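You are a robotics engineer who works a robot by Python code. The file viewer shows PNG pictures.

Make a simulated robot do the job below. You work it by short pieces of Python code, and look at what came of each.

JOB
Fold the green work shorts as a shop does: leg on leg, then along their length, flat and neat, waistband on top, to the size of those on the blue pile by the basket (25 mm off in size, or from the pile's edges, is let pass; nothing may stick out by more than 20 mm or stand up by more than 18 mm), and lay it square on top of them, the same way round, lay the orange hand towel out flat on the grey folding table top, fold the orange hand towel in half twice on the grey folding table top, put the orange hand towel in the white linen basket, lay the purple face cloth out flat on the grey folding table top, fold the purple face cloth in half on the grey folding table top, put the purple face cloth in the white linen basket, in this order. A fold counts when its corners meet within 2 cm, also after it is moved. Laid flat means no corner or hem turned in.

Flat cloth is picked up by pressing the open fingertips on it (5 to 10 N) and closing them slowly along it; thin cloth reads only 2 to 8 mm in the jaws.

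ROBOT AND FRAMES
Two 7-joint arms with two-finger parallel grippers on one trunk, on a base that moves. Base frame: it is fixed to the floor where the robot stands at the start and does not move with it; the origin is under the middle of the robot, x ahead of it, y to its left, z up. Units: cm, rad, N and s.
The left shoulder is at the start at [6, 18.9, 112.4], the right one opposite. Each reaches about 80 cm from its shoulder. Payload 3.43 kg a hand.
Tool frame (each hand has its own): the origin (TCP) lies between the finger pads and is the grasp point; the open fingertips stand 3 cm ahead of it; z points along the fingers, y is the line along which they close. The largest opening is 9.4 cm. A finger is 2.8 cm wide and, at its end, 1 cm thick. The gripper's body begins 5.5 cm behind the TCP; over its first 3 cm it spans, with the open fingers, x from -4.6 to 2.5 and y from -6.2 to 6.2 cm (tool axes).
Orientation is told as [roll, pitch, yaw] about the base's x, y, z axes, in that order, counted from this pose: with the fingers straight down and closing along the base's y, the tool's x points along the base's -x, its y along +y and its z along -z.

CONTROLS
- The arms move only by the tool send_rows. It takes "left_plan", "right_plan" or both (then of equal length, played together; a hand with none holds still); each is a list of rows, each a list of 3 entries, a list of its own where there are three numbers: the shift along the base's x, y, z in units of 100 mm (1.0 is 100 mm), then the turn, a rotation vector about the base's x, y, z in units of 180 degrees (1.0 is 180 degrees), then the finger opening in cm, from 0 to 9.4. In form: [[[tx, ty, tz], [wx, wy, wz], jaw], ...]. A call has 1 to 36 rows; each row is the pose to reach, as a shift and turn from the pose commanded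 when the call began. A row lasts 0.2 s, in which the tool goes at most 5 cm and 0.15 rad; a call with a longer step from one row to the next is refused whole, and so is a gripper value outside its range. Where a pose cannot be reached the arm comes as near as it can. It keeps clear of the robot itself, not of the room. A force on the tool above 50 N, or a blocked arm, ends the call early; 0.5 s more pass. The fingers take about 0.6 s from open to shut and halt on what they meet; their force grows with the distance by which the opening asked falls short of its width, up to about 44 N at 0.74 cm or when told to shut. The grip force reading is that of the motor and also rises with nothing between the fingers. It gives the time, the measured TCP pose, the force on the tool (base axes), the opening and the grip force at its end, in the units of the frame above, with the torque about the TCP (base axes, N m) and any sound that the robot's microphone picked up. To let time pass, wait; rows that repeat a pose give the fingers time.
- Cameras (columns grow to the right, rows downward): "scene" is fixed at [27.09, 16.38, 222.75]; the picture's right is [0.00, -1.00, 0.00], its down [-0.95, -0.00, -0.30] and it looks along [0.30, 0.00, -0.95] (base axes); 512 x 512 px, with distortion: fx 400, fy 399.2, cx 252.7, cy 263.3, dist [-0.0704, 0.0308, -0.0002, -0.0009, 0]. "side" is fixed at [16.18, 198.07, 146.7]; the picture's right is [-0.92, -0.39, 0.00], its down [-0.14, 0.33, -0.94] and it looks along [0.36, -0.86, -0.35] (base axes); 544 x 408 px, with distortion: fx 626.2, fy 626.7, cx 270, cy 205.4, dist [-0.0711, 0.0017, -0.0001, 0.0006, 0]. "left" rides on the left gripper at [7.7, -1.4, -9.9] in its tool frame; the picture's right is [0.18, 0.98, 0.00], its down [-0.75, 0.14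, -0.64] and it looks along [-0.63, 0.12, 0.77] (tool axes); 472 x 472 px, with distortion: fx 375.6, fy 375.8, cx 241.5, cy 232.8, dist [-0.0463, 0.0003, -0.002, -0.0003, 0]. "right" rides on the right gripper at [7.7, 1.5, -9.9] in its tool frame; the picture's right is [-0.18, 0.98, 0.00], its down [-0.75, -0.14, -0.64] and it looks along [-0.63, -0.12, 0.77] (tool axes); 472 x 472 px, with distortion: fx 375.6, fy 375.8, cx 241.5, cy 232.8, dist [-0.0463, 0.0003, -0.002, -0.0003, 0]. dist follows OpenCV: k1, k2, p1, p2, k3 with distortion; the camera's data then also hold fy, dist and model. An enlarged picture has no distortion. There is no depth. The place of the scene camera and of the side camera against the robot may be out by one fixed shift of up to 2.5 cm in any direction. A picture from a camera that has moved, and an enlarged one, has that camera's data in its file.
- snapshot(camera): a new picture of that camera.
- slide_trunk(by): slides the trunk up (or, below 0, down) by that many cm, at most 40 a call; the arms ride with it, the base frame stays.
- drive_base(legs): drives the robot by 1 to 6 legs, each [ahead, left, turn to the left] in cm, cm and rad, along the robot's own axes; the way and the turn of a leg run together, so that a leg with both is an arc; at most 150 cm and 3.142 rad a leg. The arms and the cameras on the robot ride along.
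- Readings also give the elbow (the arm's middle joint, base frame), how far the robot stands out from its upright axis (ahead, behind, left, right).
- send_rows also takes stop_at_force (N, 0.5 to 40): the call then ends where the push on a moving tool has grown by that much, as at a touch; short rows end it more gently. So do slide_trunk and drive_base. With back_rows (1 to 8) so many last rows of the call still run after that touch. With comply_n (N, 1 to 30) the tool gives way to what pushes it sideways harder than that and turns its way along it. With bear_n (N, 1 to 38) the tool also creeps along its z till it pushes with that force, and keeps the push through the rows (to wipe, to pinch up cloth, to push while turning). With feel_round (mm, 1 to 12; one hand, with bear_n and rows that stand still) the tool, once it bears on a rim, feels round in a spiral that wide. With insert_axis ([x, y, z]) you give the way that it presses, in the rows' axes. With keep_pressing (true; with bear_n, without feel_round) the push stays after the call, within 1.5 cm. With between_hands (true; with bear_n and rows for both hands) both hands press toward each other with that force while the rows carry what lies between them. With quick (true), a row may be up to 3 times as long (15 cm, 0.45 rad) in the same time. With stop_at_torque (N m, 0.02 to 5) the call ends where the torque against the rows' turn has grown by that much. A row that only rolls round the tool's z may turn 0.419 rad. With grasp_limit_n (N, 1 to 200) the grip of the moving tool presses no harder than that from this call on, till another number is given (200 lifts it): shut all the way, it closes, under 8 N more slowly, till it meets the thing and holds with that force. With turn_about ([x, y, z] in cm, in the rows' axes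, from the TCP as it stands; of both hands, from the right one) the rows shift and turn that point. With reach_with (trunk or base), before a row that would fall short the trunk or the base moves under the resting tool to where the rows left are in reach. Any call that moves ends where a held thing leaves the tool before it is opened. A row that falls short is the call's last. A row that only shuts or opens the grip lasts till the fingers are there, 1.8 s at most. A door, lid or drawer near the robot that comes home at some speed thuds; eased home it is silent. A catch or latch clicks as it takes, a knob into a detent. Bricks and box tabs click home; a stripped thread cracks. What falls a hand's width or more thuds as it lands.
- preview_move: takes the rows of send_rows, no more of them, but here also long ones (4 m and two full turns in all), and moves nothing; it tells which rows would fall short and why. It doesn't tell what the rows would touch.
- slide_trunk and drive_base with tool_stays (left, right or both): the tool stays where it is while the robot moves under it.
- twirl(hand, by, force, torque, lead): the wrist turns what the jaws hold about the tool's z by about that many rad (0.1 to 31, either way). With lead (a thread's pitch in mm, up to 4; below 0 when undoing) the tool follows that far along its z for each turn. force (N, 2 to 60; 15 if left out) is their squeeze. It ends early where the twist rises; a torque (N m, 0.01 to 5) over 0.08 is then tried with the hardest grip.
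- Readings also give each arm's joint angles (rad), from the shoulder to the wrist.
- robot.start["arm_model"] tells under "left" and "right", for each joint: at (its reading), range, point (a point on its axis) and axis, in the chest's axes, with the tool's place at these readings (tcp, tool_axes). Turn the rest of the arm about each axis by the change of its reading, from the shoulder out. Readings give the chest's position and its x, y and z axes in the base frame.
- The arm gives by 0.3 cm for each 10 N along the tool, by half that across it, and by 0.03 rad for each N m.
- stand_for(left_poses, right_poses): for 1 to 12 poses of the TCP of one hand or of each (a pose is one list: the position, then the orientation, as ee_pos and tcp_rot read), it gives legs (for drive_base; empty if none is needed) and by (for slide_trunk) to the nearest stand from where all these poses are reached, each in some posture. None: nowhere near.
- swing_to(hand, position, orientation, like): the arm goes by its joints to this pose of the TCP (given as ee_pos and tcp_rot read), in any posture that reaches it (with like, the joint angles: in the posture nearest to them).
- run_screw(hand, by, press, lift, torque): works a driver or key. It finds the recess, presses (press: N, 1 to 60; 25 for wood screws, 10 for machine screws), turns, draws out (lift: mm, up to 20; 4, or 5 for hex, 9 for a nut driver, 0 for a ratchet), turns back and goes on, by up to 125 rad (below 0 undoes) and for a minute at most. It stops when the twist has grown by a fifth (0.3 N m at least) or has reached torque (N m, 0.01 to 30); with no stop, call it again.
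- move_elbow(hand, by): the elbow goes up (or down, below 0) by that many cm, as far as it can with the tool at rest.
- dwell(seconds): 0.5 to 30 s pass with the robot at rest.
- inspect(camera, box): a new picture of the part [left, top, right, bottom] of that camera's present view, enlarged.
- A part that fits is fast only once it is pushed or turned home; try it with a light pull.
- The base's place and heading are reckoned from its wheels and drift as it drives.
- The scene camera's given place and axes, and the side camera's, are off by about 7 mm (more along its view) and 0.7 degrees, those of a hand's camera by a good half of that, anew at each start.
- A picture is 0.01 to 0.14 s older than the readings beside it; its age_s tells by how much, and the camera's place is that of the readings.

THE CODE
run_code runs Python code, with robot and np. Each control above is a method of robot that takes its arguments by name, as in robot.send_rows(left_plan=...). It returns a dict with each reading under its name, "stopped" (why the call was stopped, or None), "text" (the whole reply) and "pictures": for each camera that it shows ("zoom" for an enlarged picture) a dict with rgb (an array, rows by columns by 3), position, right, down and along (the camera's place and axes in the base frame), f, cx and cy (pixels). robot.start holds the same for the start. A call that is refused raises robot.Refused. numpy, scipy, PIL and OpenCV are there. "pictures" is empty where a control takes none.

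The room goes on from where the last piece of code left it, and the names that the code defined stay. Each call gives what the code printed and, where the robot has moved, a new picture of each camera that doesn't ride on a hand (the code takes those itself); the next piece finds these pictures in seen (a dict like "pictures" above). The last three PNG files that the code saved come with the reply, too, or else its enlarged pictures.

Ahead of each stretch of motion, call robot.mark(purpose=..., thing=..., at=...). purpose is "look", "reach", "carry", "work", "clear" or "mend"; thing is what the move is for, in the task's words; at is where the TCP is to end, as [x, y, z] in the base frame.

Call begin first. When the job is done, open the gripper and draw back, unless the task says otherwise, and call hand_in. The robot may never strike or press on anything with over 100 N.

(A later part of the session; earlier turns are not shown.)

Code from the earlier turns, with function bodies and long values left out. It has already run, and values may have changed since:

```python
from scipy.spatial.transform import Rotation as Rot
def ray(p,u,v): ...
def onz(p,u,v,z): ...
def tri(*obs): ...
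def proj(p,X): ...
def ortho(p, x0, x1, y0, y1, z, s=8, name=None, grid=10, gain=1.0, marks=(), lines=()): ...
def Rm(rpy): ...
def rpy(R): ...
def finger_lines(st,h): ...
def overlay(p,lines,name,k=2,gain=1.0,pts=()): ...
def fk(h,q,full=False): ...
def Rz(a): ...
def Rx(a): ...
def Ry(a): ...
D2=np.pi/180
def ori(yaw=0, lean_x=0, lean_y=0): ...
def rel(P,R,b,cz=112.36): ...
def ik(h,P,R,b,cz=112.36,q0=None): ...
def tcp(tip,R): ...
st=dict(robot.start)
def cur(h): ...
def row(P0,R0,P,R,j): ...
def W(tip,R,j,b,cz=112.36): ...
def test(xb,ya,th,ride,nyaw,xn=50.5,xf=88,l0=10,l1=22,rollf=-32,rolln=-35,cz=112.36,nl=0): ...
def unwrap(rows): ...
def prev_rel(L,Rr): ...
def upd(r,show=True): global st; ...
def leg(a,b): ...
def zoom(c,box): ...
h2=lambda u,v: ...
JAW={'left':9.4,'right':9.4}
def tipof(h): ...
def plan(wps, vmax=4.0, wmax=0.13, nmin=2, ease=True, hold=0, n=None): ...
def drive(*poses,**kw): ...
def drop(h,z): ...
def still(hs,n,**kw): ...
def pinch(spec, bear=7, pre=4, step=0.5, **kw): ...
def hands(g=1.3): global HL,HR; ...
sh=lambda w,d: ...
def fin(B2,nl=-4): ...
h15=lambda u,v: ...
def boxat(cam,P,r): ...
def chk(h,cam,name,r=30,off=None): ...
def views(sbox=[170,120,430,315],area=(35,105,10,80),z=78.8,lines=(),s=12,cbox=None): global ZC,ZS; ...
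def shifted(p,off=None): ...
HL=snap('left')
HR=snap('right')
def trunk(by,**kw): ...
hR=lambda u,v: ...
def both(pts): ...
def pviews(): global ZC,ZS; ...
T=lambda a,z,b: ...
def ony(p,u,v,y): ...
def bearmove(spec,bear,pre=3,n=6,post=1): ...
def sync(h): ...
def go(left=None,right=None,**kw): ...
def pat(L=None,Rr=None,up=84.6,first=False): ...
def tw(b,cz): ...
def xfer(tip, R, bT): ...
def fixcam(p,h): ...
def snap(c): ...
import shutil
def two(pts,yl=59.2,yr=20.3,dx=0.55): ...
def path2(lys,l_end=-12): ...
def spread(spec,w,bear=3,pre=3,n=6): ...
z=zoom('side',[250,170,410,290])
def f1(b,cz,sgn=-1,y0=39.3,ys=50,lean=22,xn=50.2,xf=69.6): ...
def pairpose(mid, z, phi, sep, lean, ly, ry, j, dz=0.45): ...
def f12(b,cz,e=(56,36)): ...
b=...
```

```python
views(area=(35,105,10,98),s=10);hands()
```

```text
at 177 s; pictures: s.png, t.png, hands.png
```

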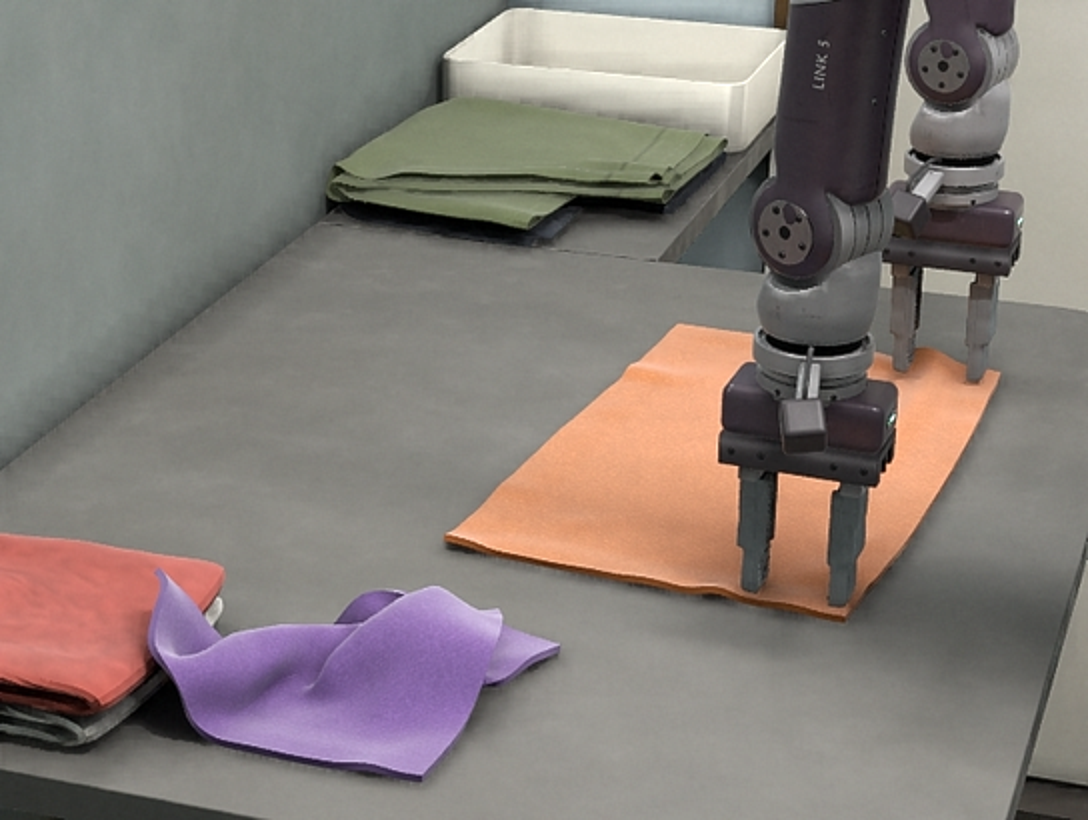

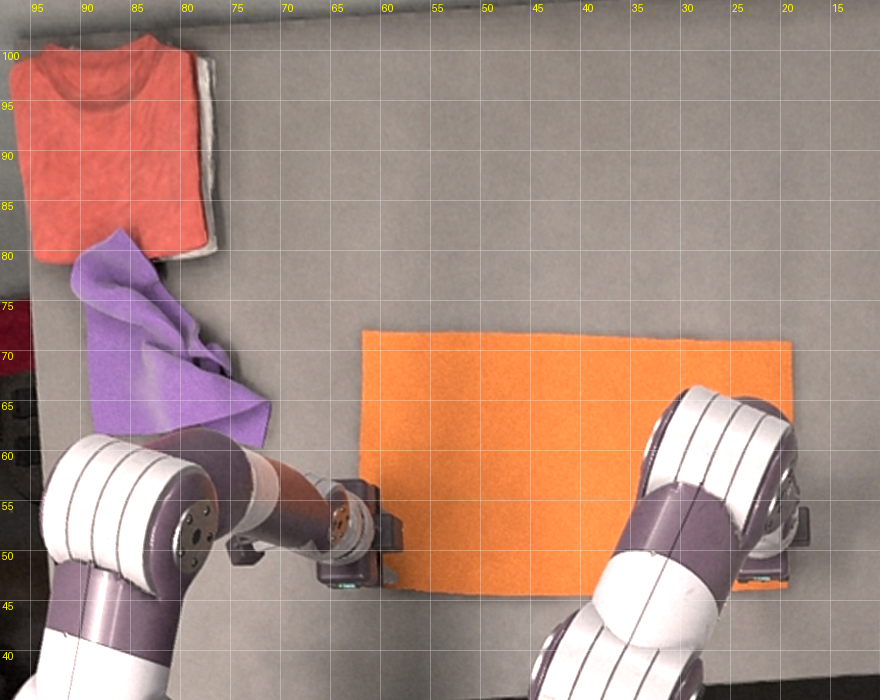

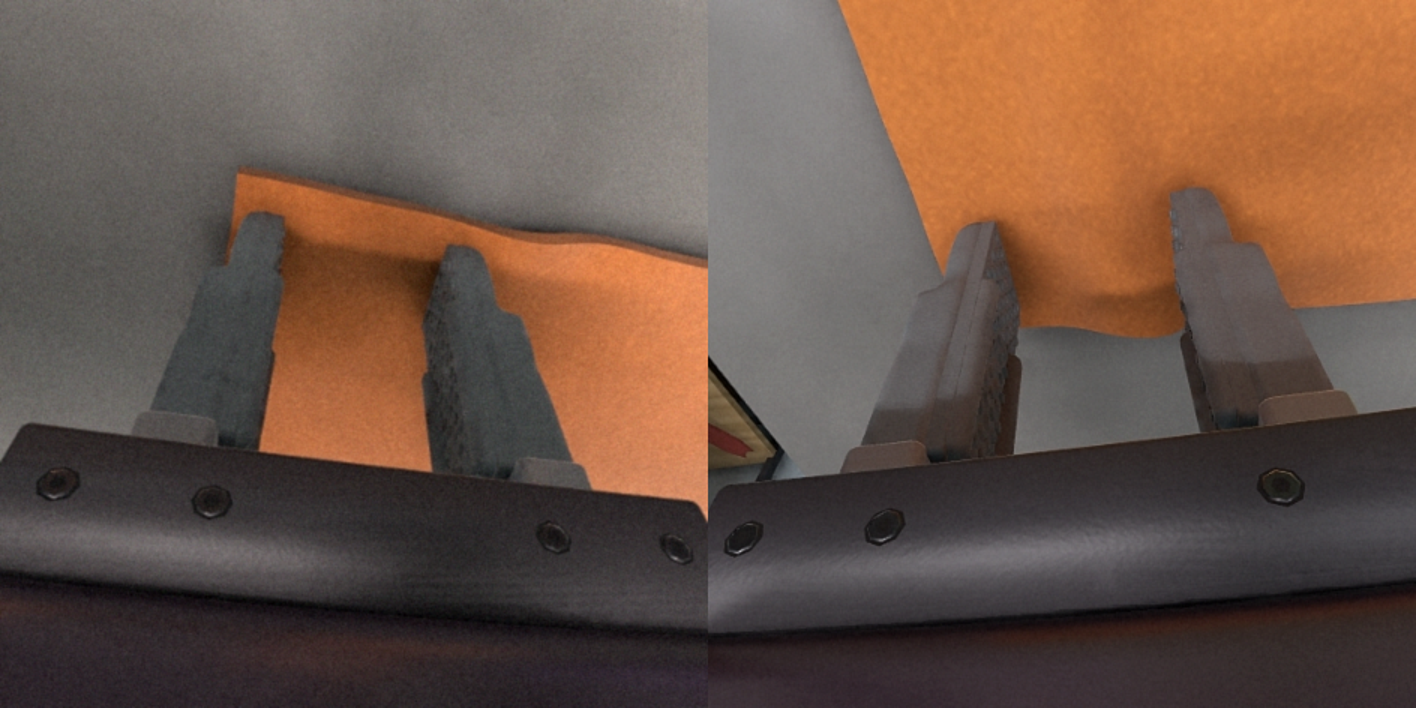

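```python
robot.mark(purpose='clear',thing='orange hand towel',at=[50.5,55,92])
tl=tipof('left');tr=tipof('right')
Lw=[((tl[0],tl[1],tl[2]+3),ori(-89),4.2),((49.5,57,89),ori(-70),5.0)]
Rw=[((tr[0],tr[1],tr[2]+3),ori(-89),4.2),((55,22,89.5),ori(-70),5.0)]
go(left=Lw,right=Rw,dry=True,vmax=3.0)
```

```text
PREVIEW 5 rows: every row is in reach
at 177 s; pictures: scene, side
```

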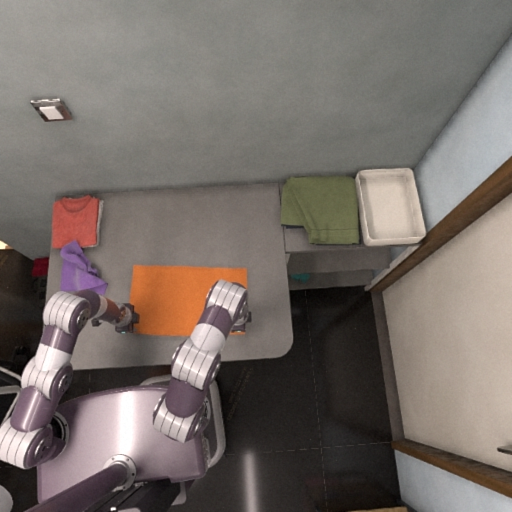

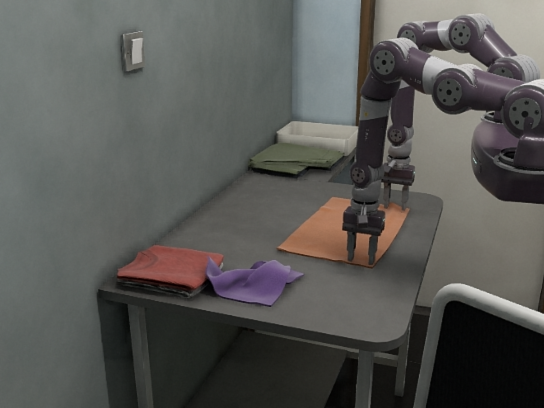

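```python
np.set_printoptions(precision=2,suppress=True)
for uv in [(238,177),(400,212),(700,267),(230,245)]:
    print('L',uv,onz(HL,*h15(*uv),78.5))
for uv in [(1021,326),(1295,308),(1408,302),(839,0),(946,278)]:
    print('R',uv,onz(HR,*hR(*uv),78.9))
def edges_mask(p,area,z,s=20,col='orange'):
    raw=ortho(p,*area,z,s=s).astype(float)
    if col=='orange': m=(raw[...,0]-raw[...,2])
    else: m=(raw[...,2]-raw[...,1])
    return m
A=(40,80,12,68);m=edges_mask(ZC,A,78.8)
thr=(np.percentile(m,95)+np.percentile(m,10))/2;print(thr)
for x in (71,70,68,65,62,58,55,52,50,48,47):
    r=int((A[1]-x)*20);idx=np.where(m[r]>thr)[0];print(x,'y from %.2f to %.2f'%(A[3]-(idx.max()+1)/20,A[3]-idx.min()/20))
for y in (61,58,55,50,45,40,35,30,25,20):
    c=int((A[3]-y)*20);idx=np.where(m[:,c]>thr)[0];print(y,'x from %.2f to %.2f'%(A[1]-(idx.max()+1)/20,A[1]-idx.min()/20))
```

```text
L (238, 177) [47.29 61.21 78.5 ]
L (400, 212) [51.26 61.12 78.5 ]
L (700, 267) [59.51 61.27 78.5 ]
L (230, 245) [47.21 59.34 78.5 ]
R (1021, 326) [48.68 18.23 78.9 ]
R (1295, 308) [56.67 17.61 78.9 ]
R (1408, 302) [59.95 17.31 78.9 ]
R (839, 0) [46.81 27.07 78.9 ]
R (946, 278) [46.99 20.21 78.9 ]
82.5
71 y from 28.30 to 61.80
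70 y from 18.85 to 61.75
68 y from 18.85 to 61.75
65 y from 18.75 to 61.80
62 y from 32.70 to 61.95
58 y from 33.90 to 62.05
55 y from 34.45 to 59.80
52 y from 35.65 to 57.55
50 y from 36.55 to 57.50
48 y from 37.60 to 57.75
47 y from 38.05 to 57.75
61 x from 56.60 to 71.90
58 x from 48.15 to 71.80
55 x from 45.95 to 71.75
50 x from 45.55 to 71.75
45 x from 45.45 to 71.65
40 x from 45.45 to 71.50
35 x from 53.45 to 71.25
30 x from 65.70 to 71.10
25 x from 65.25 to 70.90
20 x from 46.20 to 70.85
at 177 s; pictures: none, as the robot has not moved
```

```python
tl=tipof('left');tr=tipof('right')
Lw=[((tl[0],tl[1],tl[2]+3),ori(-89),4.2),((49.8,54,89),ori(-60),4.6),((49.8,40.1,91),ori(-1),4.6)]
Rw=[((tr[0],tr[1],tr[2]+3),ori(-89),4.2),((60,25,89.5),ori(-60),4.6),((69.7,39.7,91.4),ori(-1),4.6)]
go(left=Lw,right=Rw,dry=True,vmax=3.5)
# whole fold from the present stand
def fold1(e,lean=12,drag=4,sep=20.0):
    n=np.array([1,1])/2**.5;e=np.array(e,float);L=[];R_=[]
    for mid,z,phi,ln in [((59.75,39.9),78.3,-1.1,0),((59.75,39.9),90,-3,0),(e+ (21+drag)*n,101,-45,0),(e+21*n,98,-45,3),(e+14*n,91,-45,8),(e+6*n,84,-45,lean),(e,80,-45,lean)]:
        a,b=pairpose(mid,z,phi,sep,ln,0,0,0.0);L.append(a);R_.append(b)
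    return L,R_
b0=tuple(st['robot x, y, heading'])
for e in [(56,36),(54,38),(52,40),(52,37)]:
    L,R_=fold1(e)
    print(e,prev_rel([W(*w,b0,122.46) for w in Lw+L],[W(*w,b0,122.46) for w in Rw+R_]))
```

```text
PREVIEW 17 rows: every row is in reach
(56, 36) right hand would fall short: row 6, 7 (row 6: joint 6 at its end (1 is at the shoulder); short by 8.4 cm and 0.349 rad; another posture of the arm reaches the last pose; with reach_with the robot looks for a place from which the rows are in reach)
(54, 38) right hand would fall short: row 6, 7 (row 6: joint 6 at its end (1 is at the shoulder); short by 7.3 cm and 0.314 rad; another posture of the arm reaches the last pose; with reach_with the robot looks for a place from which the rows are in reach)
(52, 40) right hand would fall short: row 6, 7 (row 6: joint 6 at its end (1 is at the shoulder); short by 6.3 cm and 0.262 rad; another posture of the arm reaches the last pose; with reach_with the robot looks for a place from which the rows are in reach)
(52, 37) right hand would fall short: row 6, 7 (row 6: joint 6 at its end (1 is at the shoulder); short by 5.1 cm and 0.244 rad; another posture of the arm reaches the last pose; with reach_with the robot looks for a place from which the rows are in reach)
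at 177 s; pictures: scene, side
```

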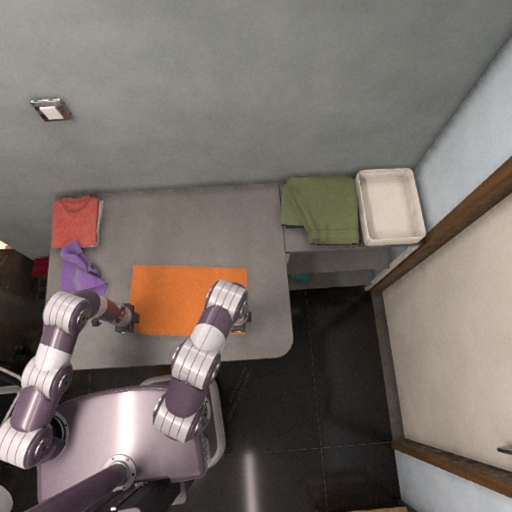

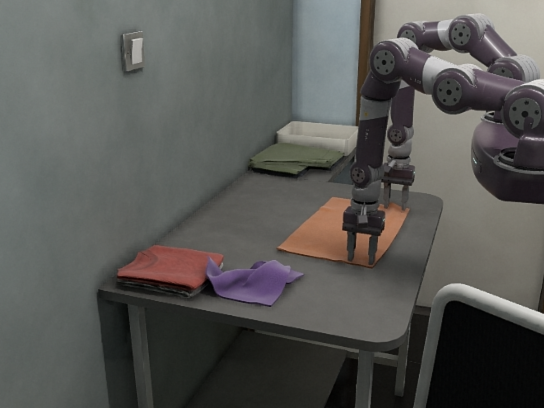

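```python
def fold1(e,lean=15,drag=4,sep=20.0,phi1=-45):
    n=np.array([np.cos((phi1+90)*D2),np.sin((phi1+90)*D2)]);e=np.array(e,float);L=[];R_=[]
    for mid,z,phi,ln in [((59.75,39.9),78.3,-1.1,0),((59.75,39.9),88,-3,0),(e+ (21+drag)*n,101,phi1,lean),(e+21*n,98,phi1,lean),(e+14*n,91,phi1,lean),(e+6*n,84,phi1,lean),(e,80,phi1,lean)]:
        a,b=pairpose(mid,z,phi,sep,ln,0,0,0.0);L.append(a);R_.append(b)
    return L,R_
def fold2(e,phi1=-45,drag=3,lean=0):
    n=np.array([np.cos((phi1+90)*D2),np.sin((phi1+90)*D2)]);e=np.array(e,float);phi=phi1-90
    m=e+10.5*n;d=-np.array([np.cos((phi+90)*D2),np.sin((phi+90)*D2)]);L=[];R_=[]
    for mid,z,ln in [(m,88,0),(m,78.6,0),(m-4*d,93,0),(m+0*d,90,lean),(m+12*d,81,lean)]:
        a,b=pairpose(mid,z,phi,15,ln,0,180,0.0);L.append(a);R_.append(b)
    return L,R_
for e in [(56,36),(54,38),(52,40),(51,42),(52,37)]:
    L,R_=fold1(e);L2,R2=fold2(e)
    print(e,prev_rel([W(*w,b0,122.46) for w in Lw+L+L2],[W(*w,b0,122.46) for w in Rw+R_+R2]))
```

```text
(56, 36) left hand would fall short: row 11, 12, 13, 14 (row 11: joint 6 at its end (1 is at the shoulder); short by 1.4 cm and 0.105 rad; another posture of the arm reaches the last pose; with reach_with the robot looks for a place from which the rows are in reach)
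(54, 38) left hand would fall short: row 13 (row 13: joint 6 at its end (1 is at the shoulder); short by 10.9 cm and 0.0 rad; another posture of the arm reaches the last pose; with reach_with the robot looks for a place from which the rows are in reach)
(52, 40) left hand would fall short: row 13 (row 13: joint 6 at its end (1 is at the shoulder); short by 1.3 cm and 0.0 rad; another posture of the arm reaches the last pose; with reach_with the robot looks for a place from which the rows are in reach)
(51, 42) every row is in reach
(52, 37) left hand would fall short: row 13 (row 13: joint 6 at its end (1 is at the shoulder); short by 4.6 cm and 0.0 rad; another posture of the arm reaches the last pose; with reach_with the robot looks for a place from which the rows are in reach)
at 177 s; pictures: scene, side
```

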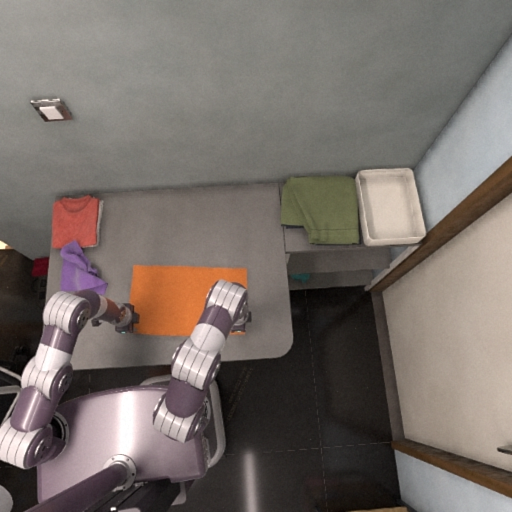

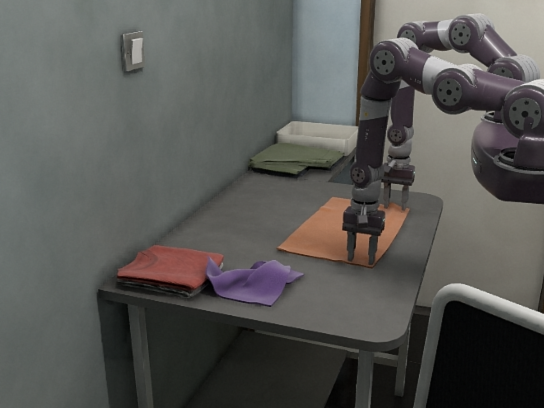

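```python
robot.mark(purpose='reach',thing='orange hand towel',at=[49.8,40.1,94])
r=go(left=Lw,right=Rw,vmax=3.5,hold=3)
print(r['stopped'],tipof('left'),tipof('right'))
views(area=(35,105,10,98),s=10);hands()
```

```text
t 181.6 stopped: None base [12.25, 51.63, 0.154] cz [12.55, 51.46, 122.79]
  left tip [49.78 40.07 90.9 ] rot [0.002, 0.002, -0.016] F [0.5, 0.4, -0.2] jaw 4.5 grip 0.1
  right tip [69.71 39.75 91.43] rot [0.004, 0.0, -0.018] F [-0.3, -0.2, 0.0] jaw 4.52 grip 0.0
  extra {'left_mean force': [0.41, 0.24, -0.04], 'right_mean force': [-0.1, 0.05, -0.01], "left joints allow a turn about the tool's z of": [3.665, -2.269], "right joints allow a turn about the tool's z of": [2.793, -3.142]}
None [49.78 40.07 90.9 ] [69.71 39.75 91.43]
at 182 s; pictures: scene, side, s.png, t.png, hands.png
```

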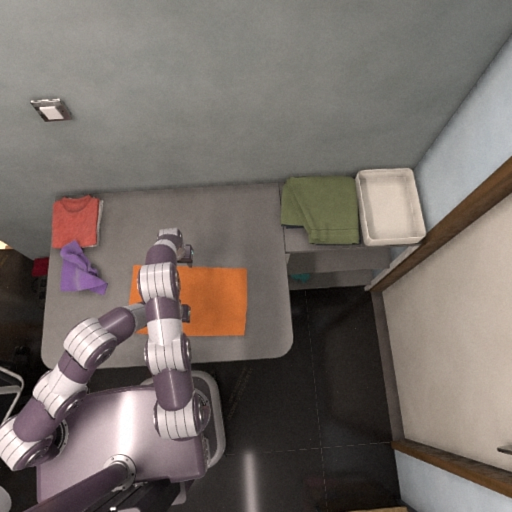

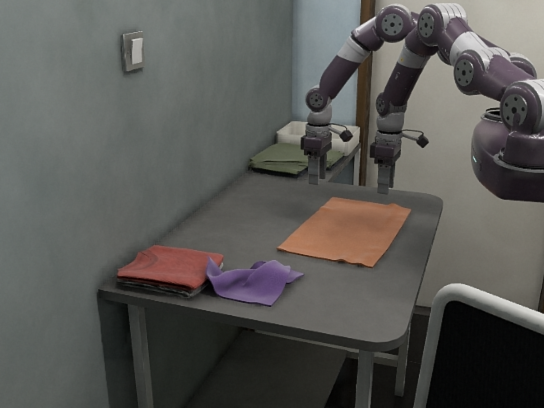

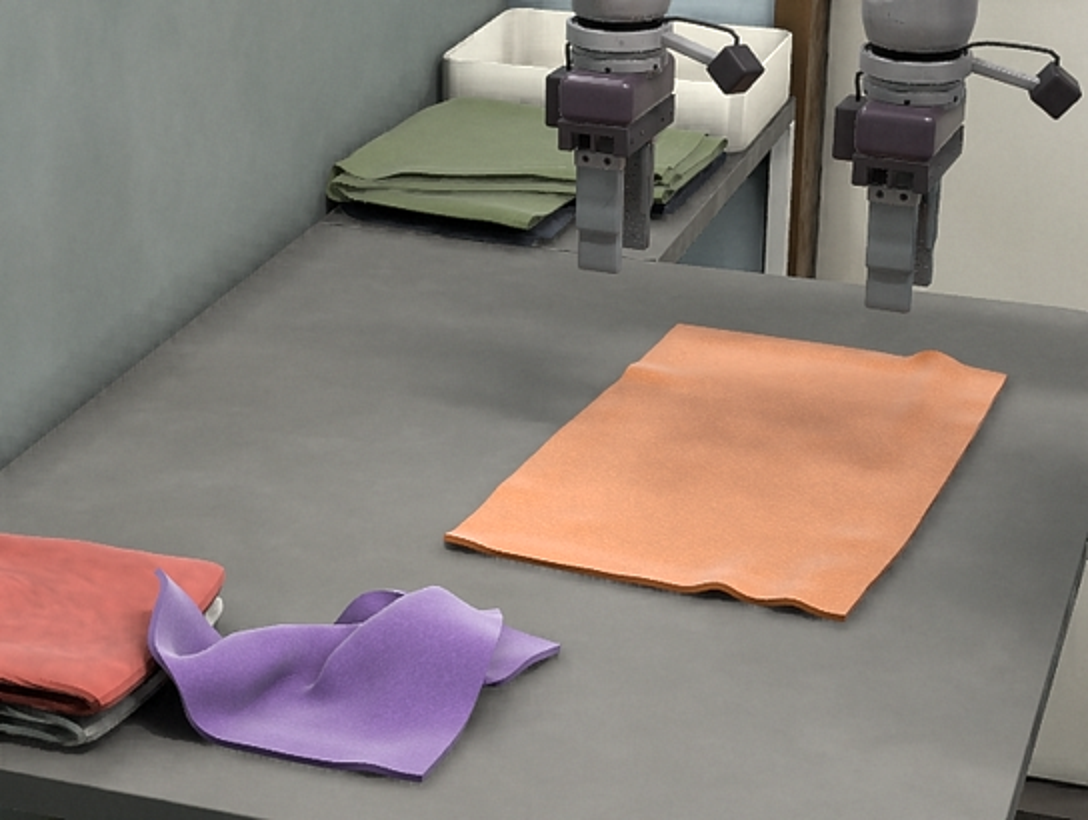

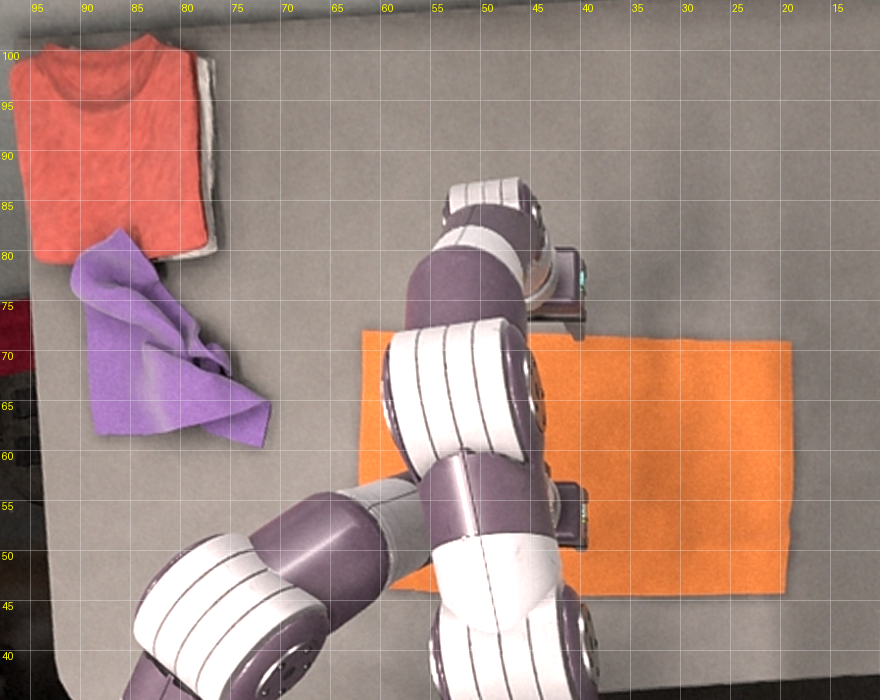

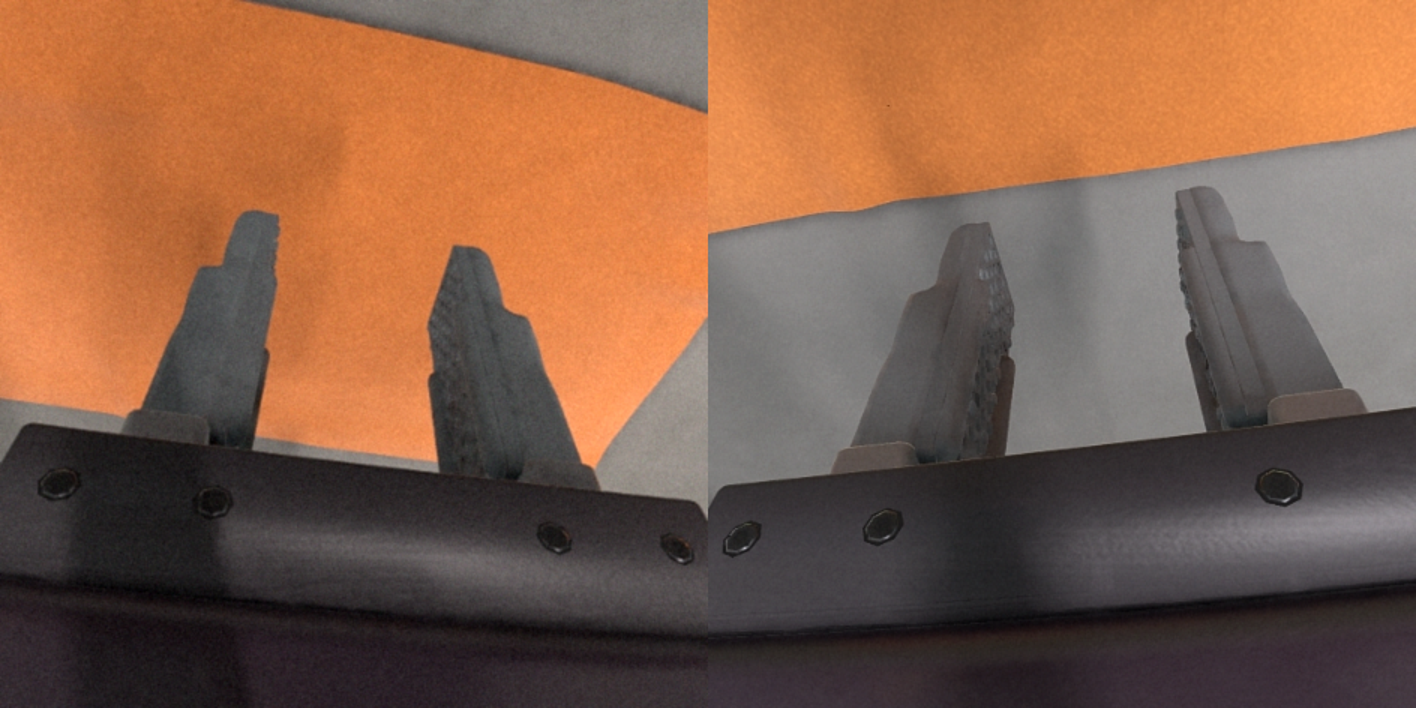

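```python
Zs=zoom('scene',[150,235,240,325])
off=np.array([-1.0,0.9,0])
ls=[[q+off for q in l] for h in('left','right') for l in finger_lines(st,h)]
overlay(Zs,ls,'a.png',k=2,gain=1.5)
Zd=zoom('side',[290,130,410,220]);overlay(Zd,ls,'b.png',k=2,gain=1.5)
print(onz(HL,*h15(596,470),78.5),onz(HL,*h15(707,318),78.5),onz(HL,*h15(240,0),78.5),onz(HL,*h15(707,115),78.5),onz(HL,*h15(0,398),78.5),onz(HL,*h15(430,462),78.5))
print(onz(HR,*hR(709,233),78.9),onz(HR,*hR(1100,176),78.9),onz(HR,*hR(1415,127),78.9))
m=edges_mask(ZC,A,78.8)
for x in (71,70,68,65,62,58,55,52,50,48,47,46.3):
    r=int((A[1]-x)*20);idx=np.where(m[r]>thr)[0];print(x,'y from %.2f to %.2f'%(A[3]-(idx.max()+1)/20,A[3]-idx.min()/20))
```

```text
[71.28 61.05 78.5 ] [57.31 61.46 78.5 ] [46.16 34.72 78.5 ] [46.98 55.25 78.5 ] [70.79 20.11 78.5 ] [72.27 48.88 78.5 ]
[71.72 19.93 78.9 ] [72.94 40.09 78.9 ] [73.44 54.61 78.9 ]
71 y from 28.55 to 61.80
70 y from 18.90 to 61.75
68 y from 18.90 to 61.75
65 y from 18.80 to 61.85
62 y from 18.75 to 62.00
58 y from 18.70 to 62.10
55 y from 18.85 to 39.15
52 y from 19.10 to 39.15
50 y from 19.20 to 42.05
48 y from 19.40 to 56.15
47 y from 19.45 to 58.05
46.3 y from 19.50 to 58.80
at 182 s; pictures: a.png, b.png
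```

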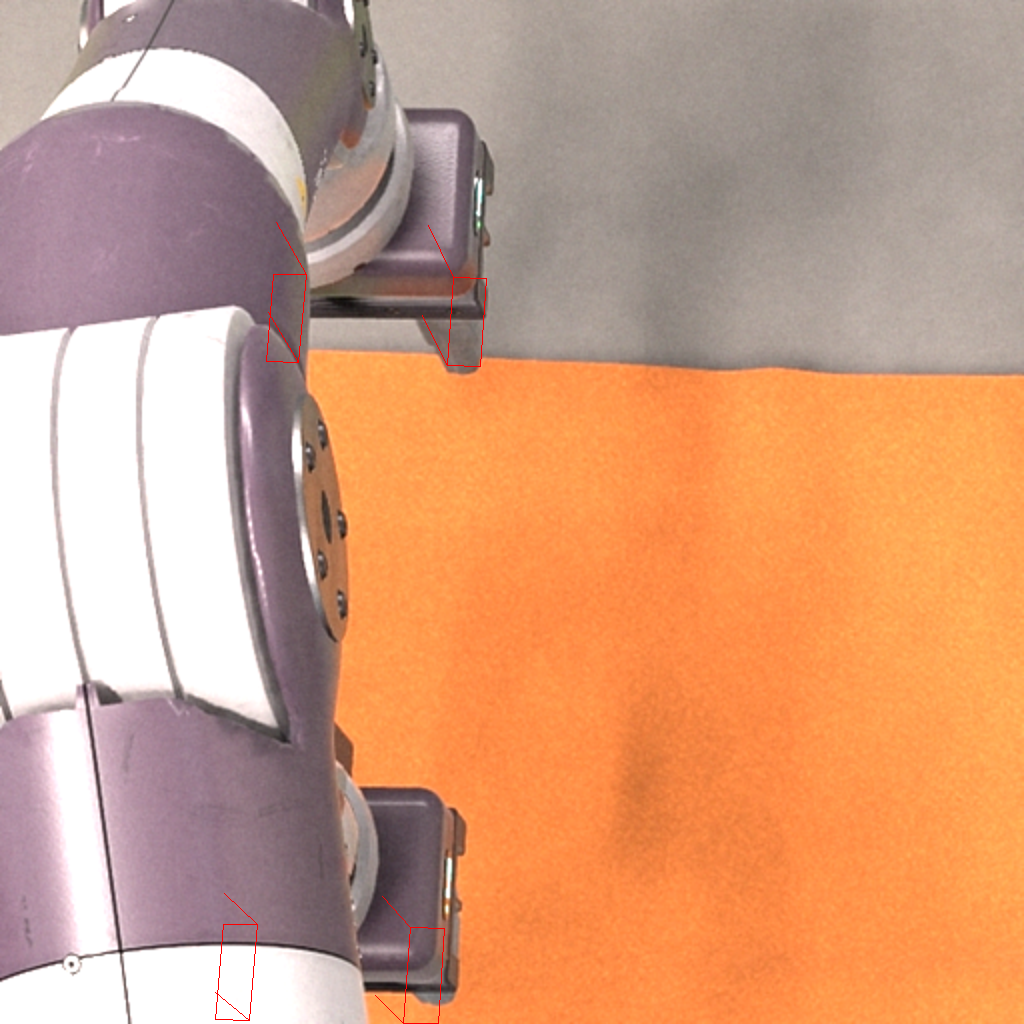

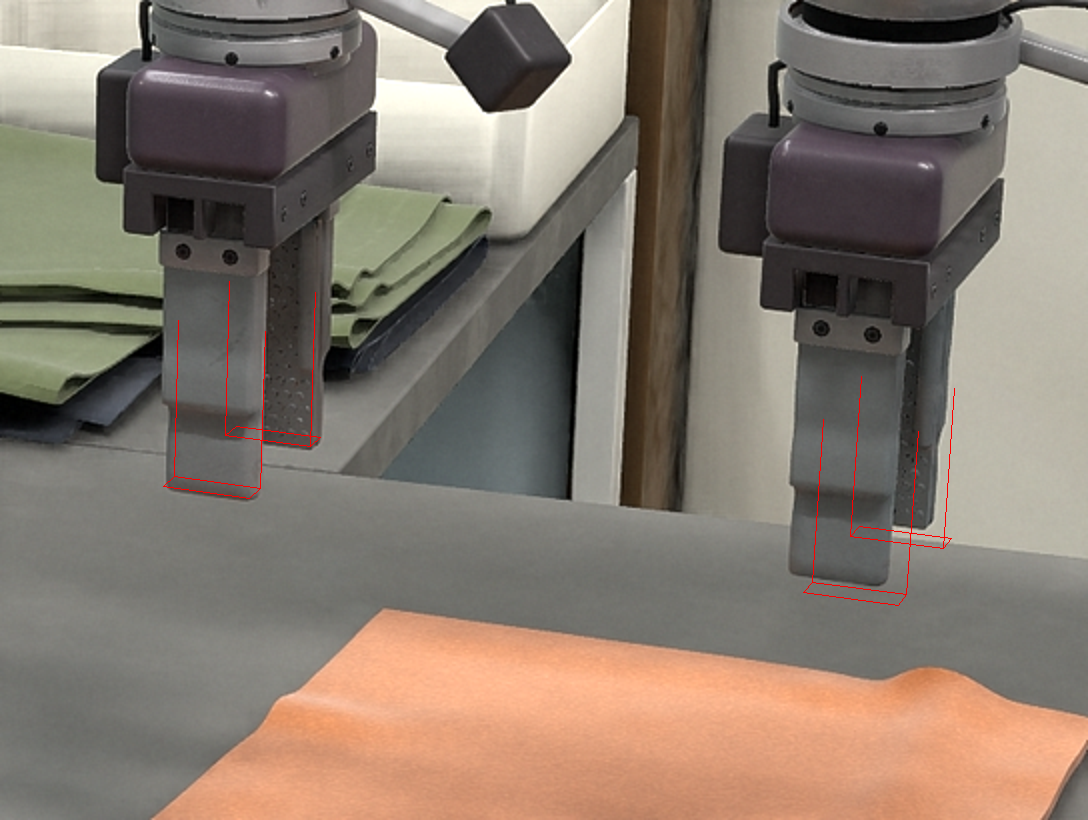

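```python
robot.mark(purpose='reach',thing='orange hand towel',at=[49.3,40.25,81.3])
r=go(left=[((49.3,40.25,78.6),ori(-1.7),4.6)],right=[((69.5,39.65,79.1),ori(-1.7),4.6)],vmax=3.0)
r=pinch({'left':(0,0,0),'right':(0,0,0)},bear=7,pre=4)
views(area=(35,105,10,98),s=10);hands()
```

```text
t 183.1 stopped: None base [12.25, 51.63, 0.154] cz [12.54, 51.46, 122.79]
  left tip [49.21 40.25 78.48] rot [0.0, 0.0, -0.029] F [0.4, 0.1, 0.3] jaw 4.5 grip 0.0
  right tip [69.47 39.66 79.12] rot [0.005, 0.003, -0.035] F [0.1, 0.0, 0.0] jaw 4.52 grip 0.1
  extra {"left joints allow a turn about the tool's z of": [3.665, -2.269], "right joints allow a turn about the tool's z of": [2.793, -3.142]}
t 193.1 stopped: None base [12.25, 51.63, 0.154] cz [12.43, 51.4, 122.8]
  left tip [49.31 40.14 78.22] rot [-0.003, -0.003, -0.03] F [-0.2, -1.3, 6.3] jaw 0.55 grip 11.2
  right tip [69.58 39.66 78.68] rot [0.007, -0.005, -0.035] F [-0.4, -2.3, 7.3] jaw 0.42 grip 44.1
  extra {'left_mean force': [-0.08, -0.58, 6.56], 'right_mean force': [-0.51, -1.23, 6.59], "left joints allow a turn about the tool's z of": [3.665, -2.269], "right joints allow a turn about the tool's z of": [2.793, -3.142]}
at 193 s; pictures: scene, side, s.png, t.png, hands.png
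```

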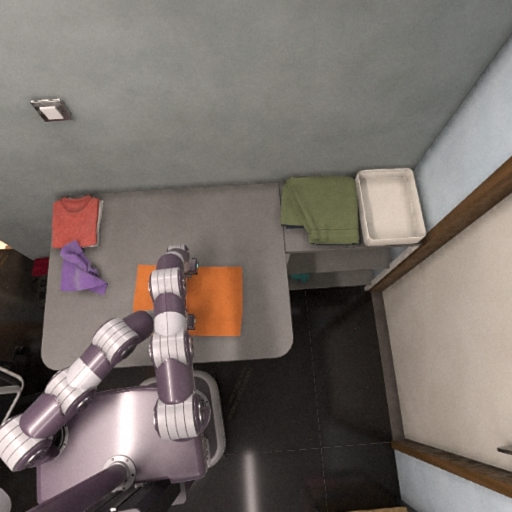

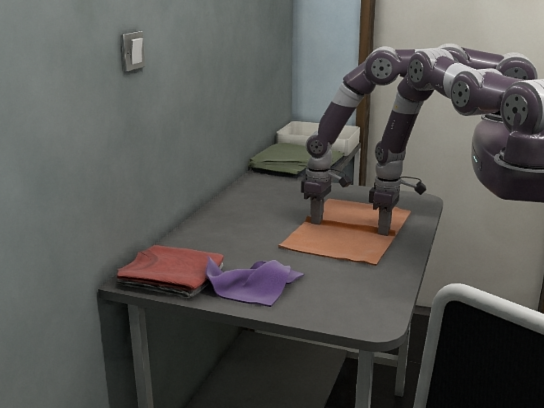

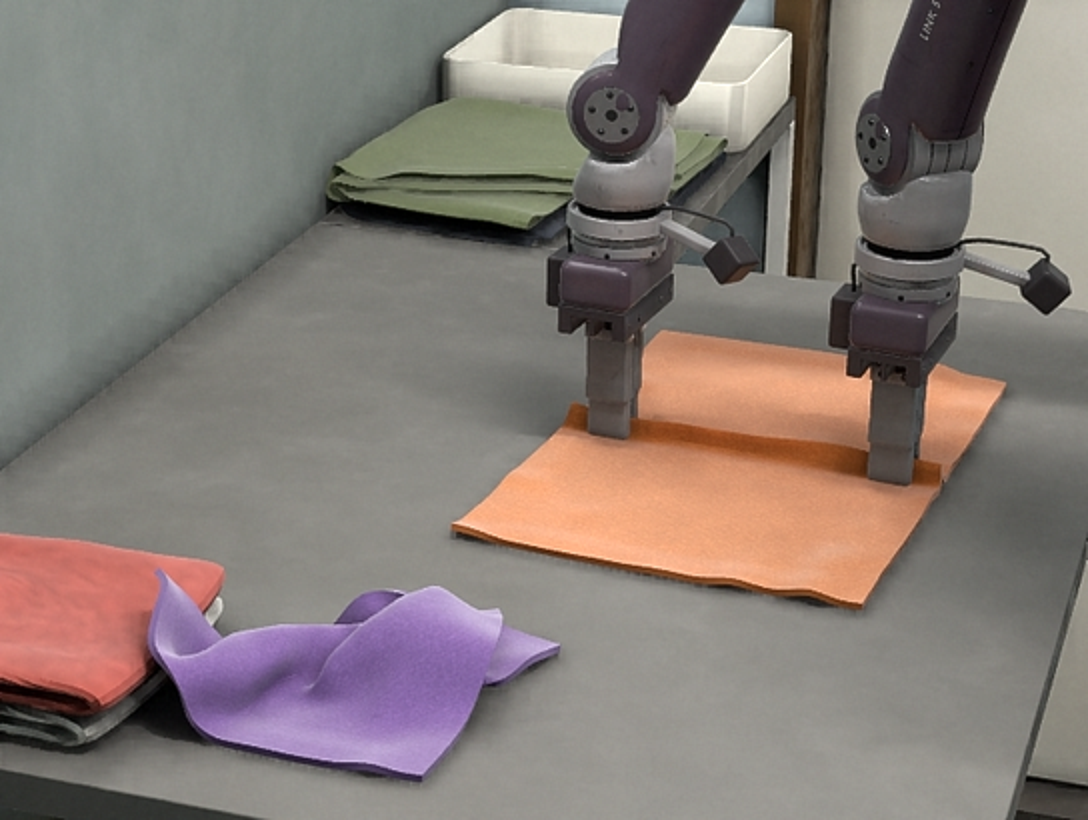

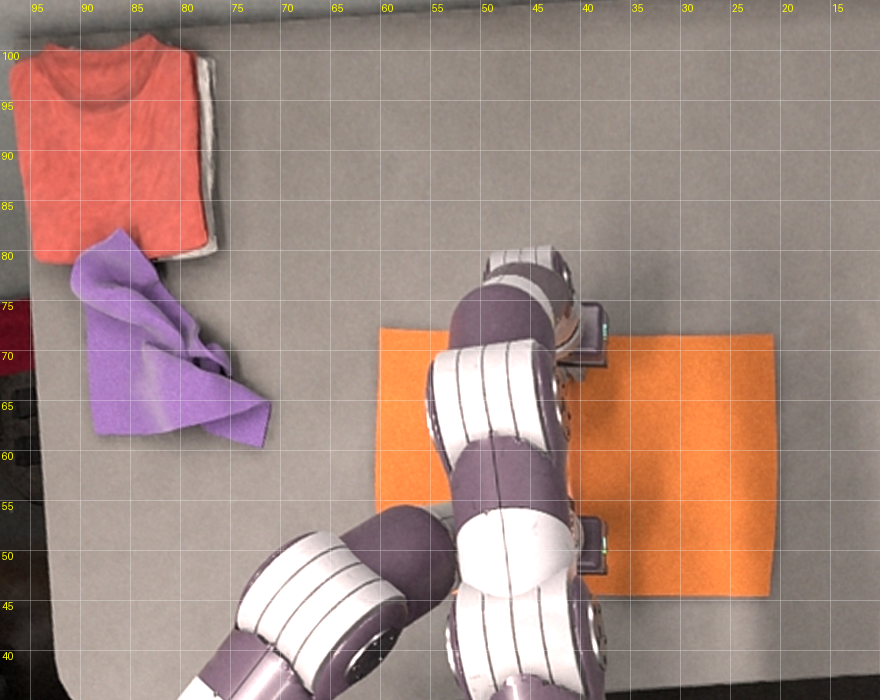

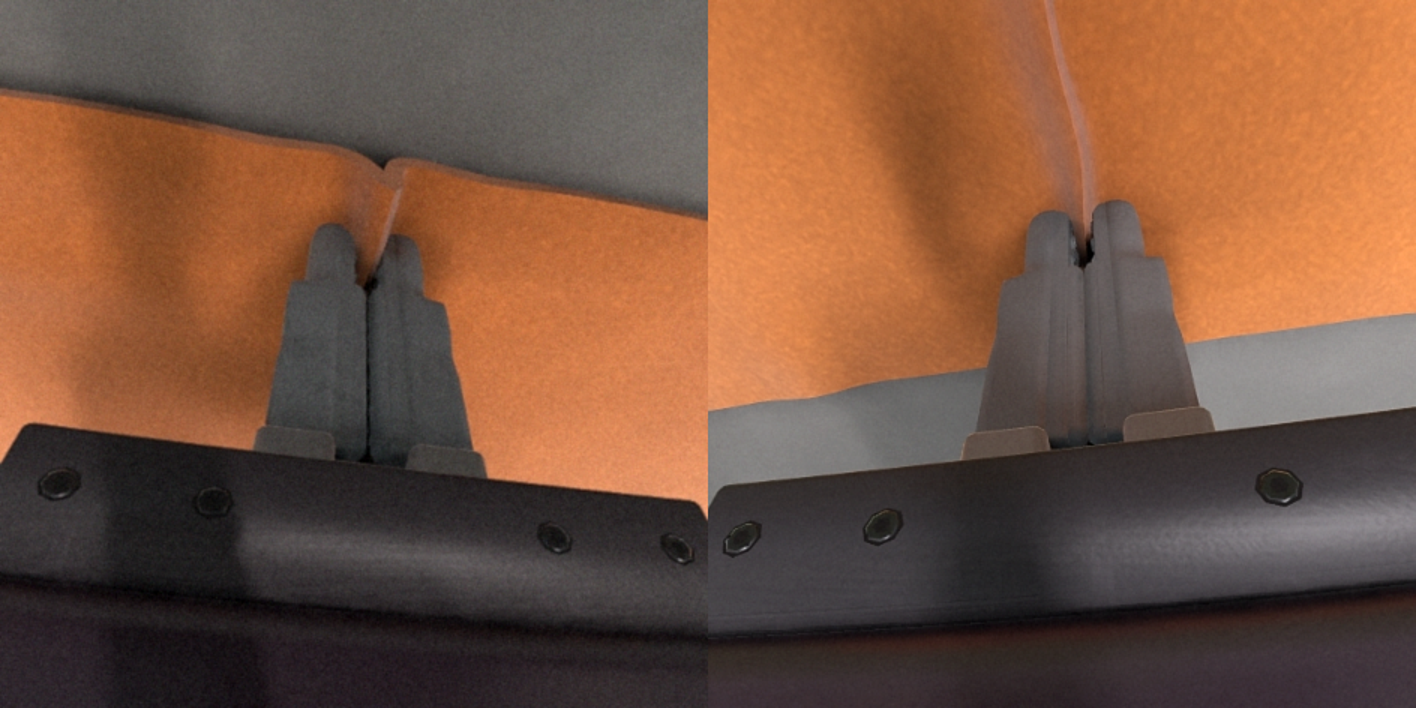

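```python
e=np.array([52.2,39.5]);n=np.array([1,1])/2**.5;SEP=20.3
def pp(seq,sep,ly=0,ry=0,j=0.0,dz=0.45):
    L=[];R_=[]
    for mid,z,phi,ln in seq:
        a,b=pairpose(mid,z,phi,sep,ln,ly,ry,j,dz);L.append(a);R_.append(b)
    return L,R_
top=e+23.5*n
L,R_=pp([((59.45,39.9),86,-1.7,0),((59.8,41),95,-6,2),((62,46),100,-20,8),(top,100.3,-45,15)],SEP)
go(left=L,right=R_,dry=True,vmax=2.6,wmax=0.08)
```

```text
PREVIEW 20 rows: every row is in reach
at 193 s; pictures: scene, side
```

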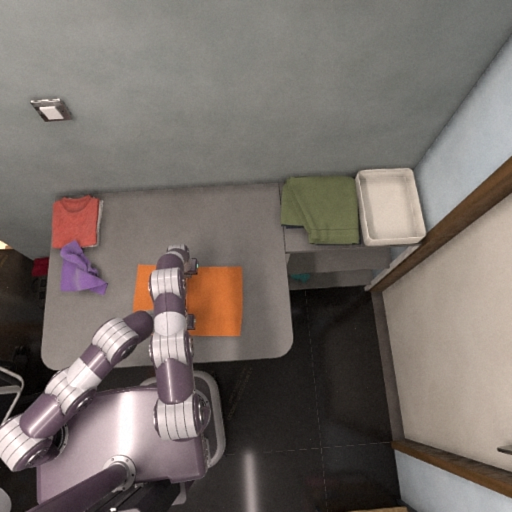

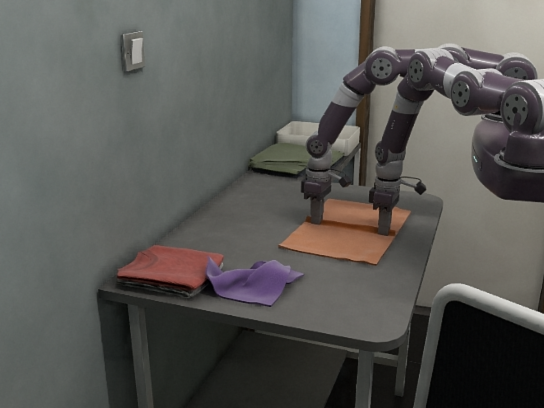

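```python
robot.mark(purpose='work',thing='orange hand towel',at=[45.0,46.7,83])
r=go(left=L,right=R_,vmax=2.6,wmax=0.08,hold=1)
views(sbox=[200,90,440,300],area=(35,105,10,98),s=10);hands()
```

```text
t 197.8 stopped: None base [12.25, 51.63, 0.154] cz [12.57, 51.52, 122.78]
  left tip [ 61.6   63.38 100.25] rot [0.263, 0.003, -0.784] F [0.4, 0.3, -0.2] jaw 0.49 grip 9.0
  right tip [ 75.94  48.9  100.78] rot [0.26, 0.007, -0.78] F [-0.5, 0.7, -0.7] jaw 0.39 grip 43.9
  extra {"left joints allow a turn about the tool's z of": [2.793, -2.967], "right joints allow a turn about the tool's z of": [2.094, -3.84]}
at 199 s; pictures: scene, side, s.png, t.png, hands.png
```

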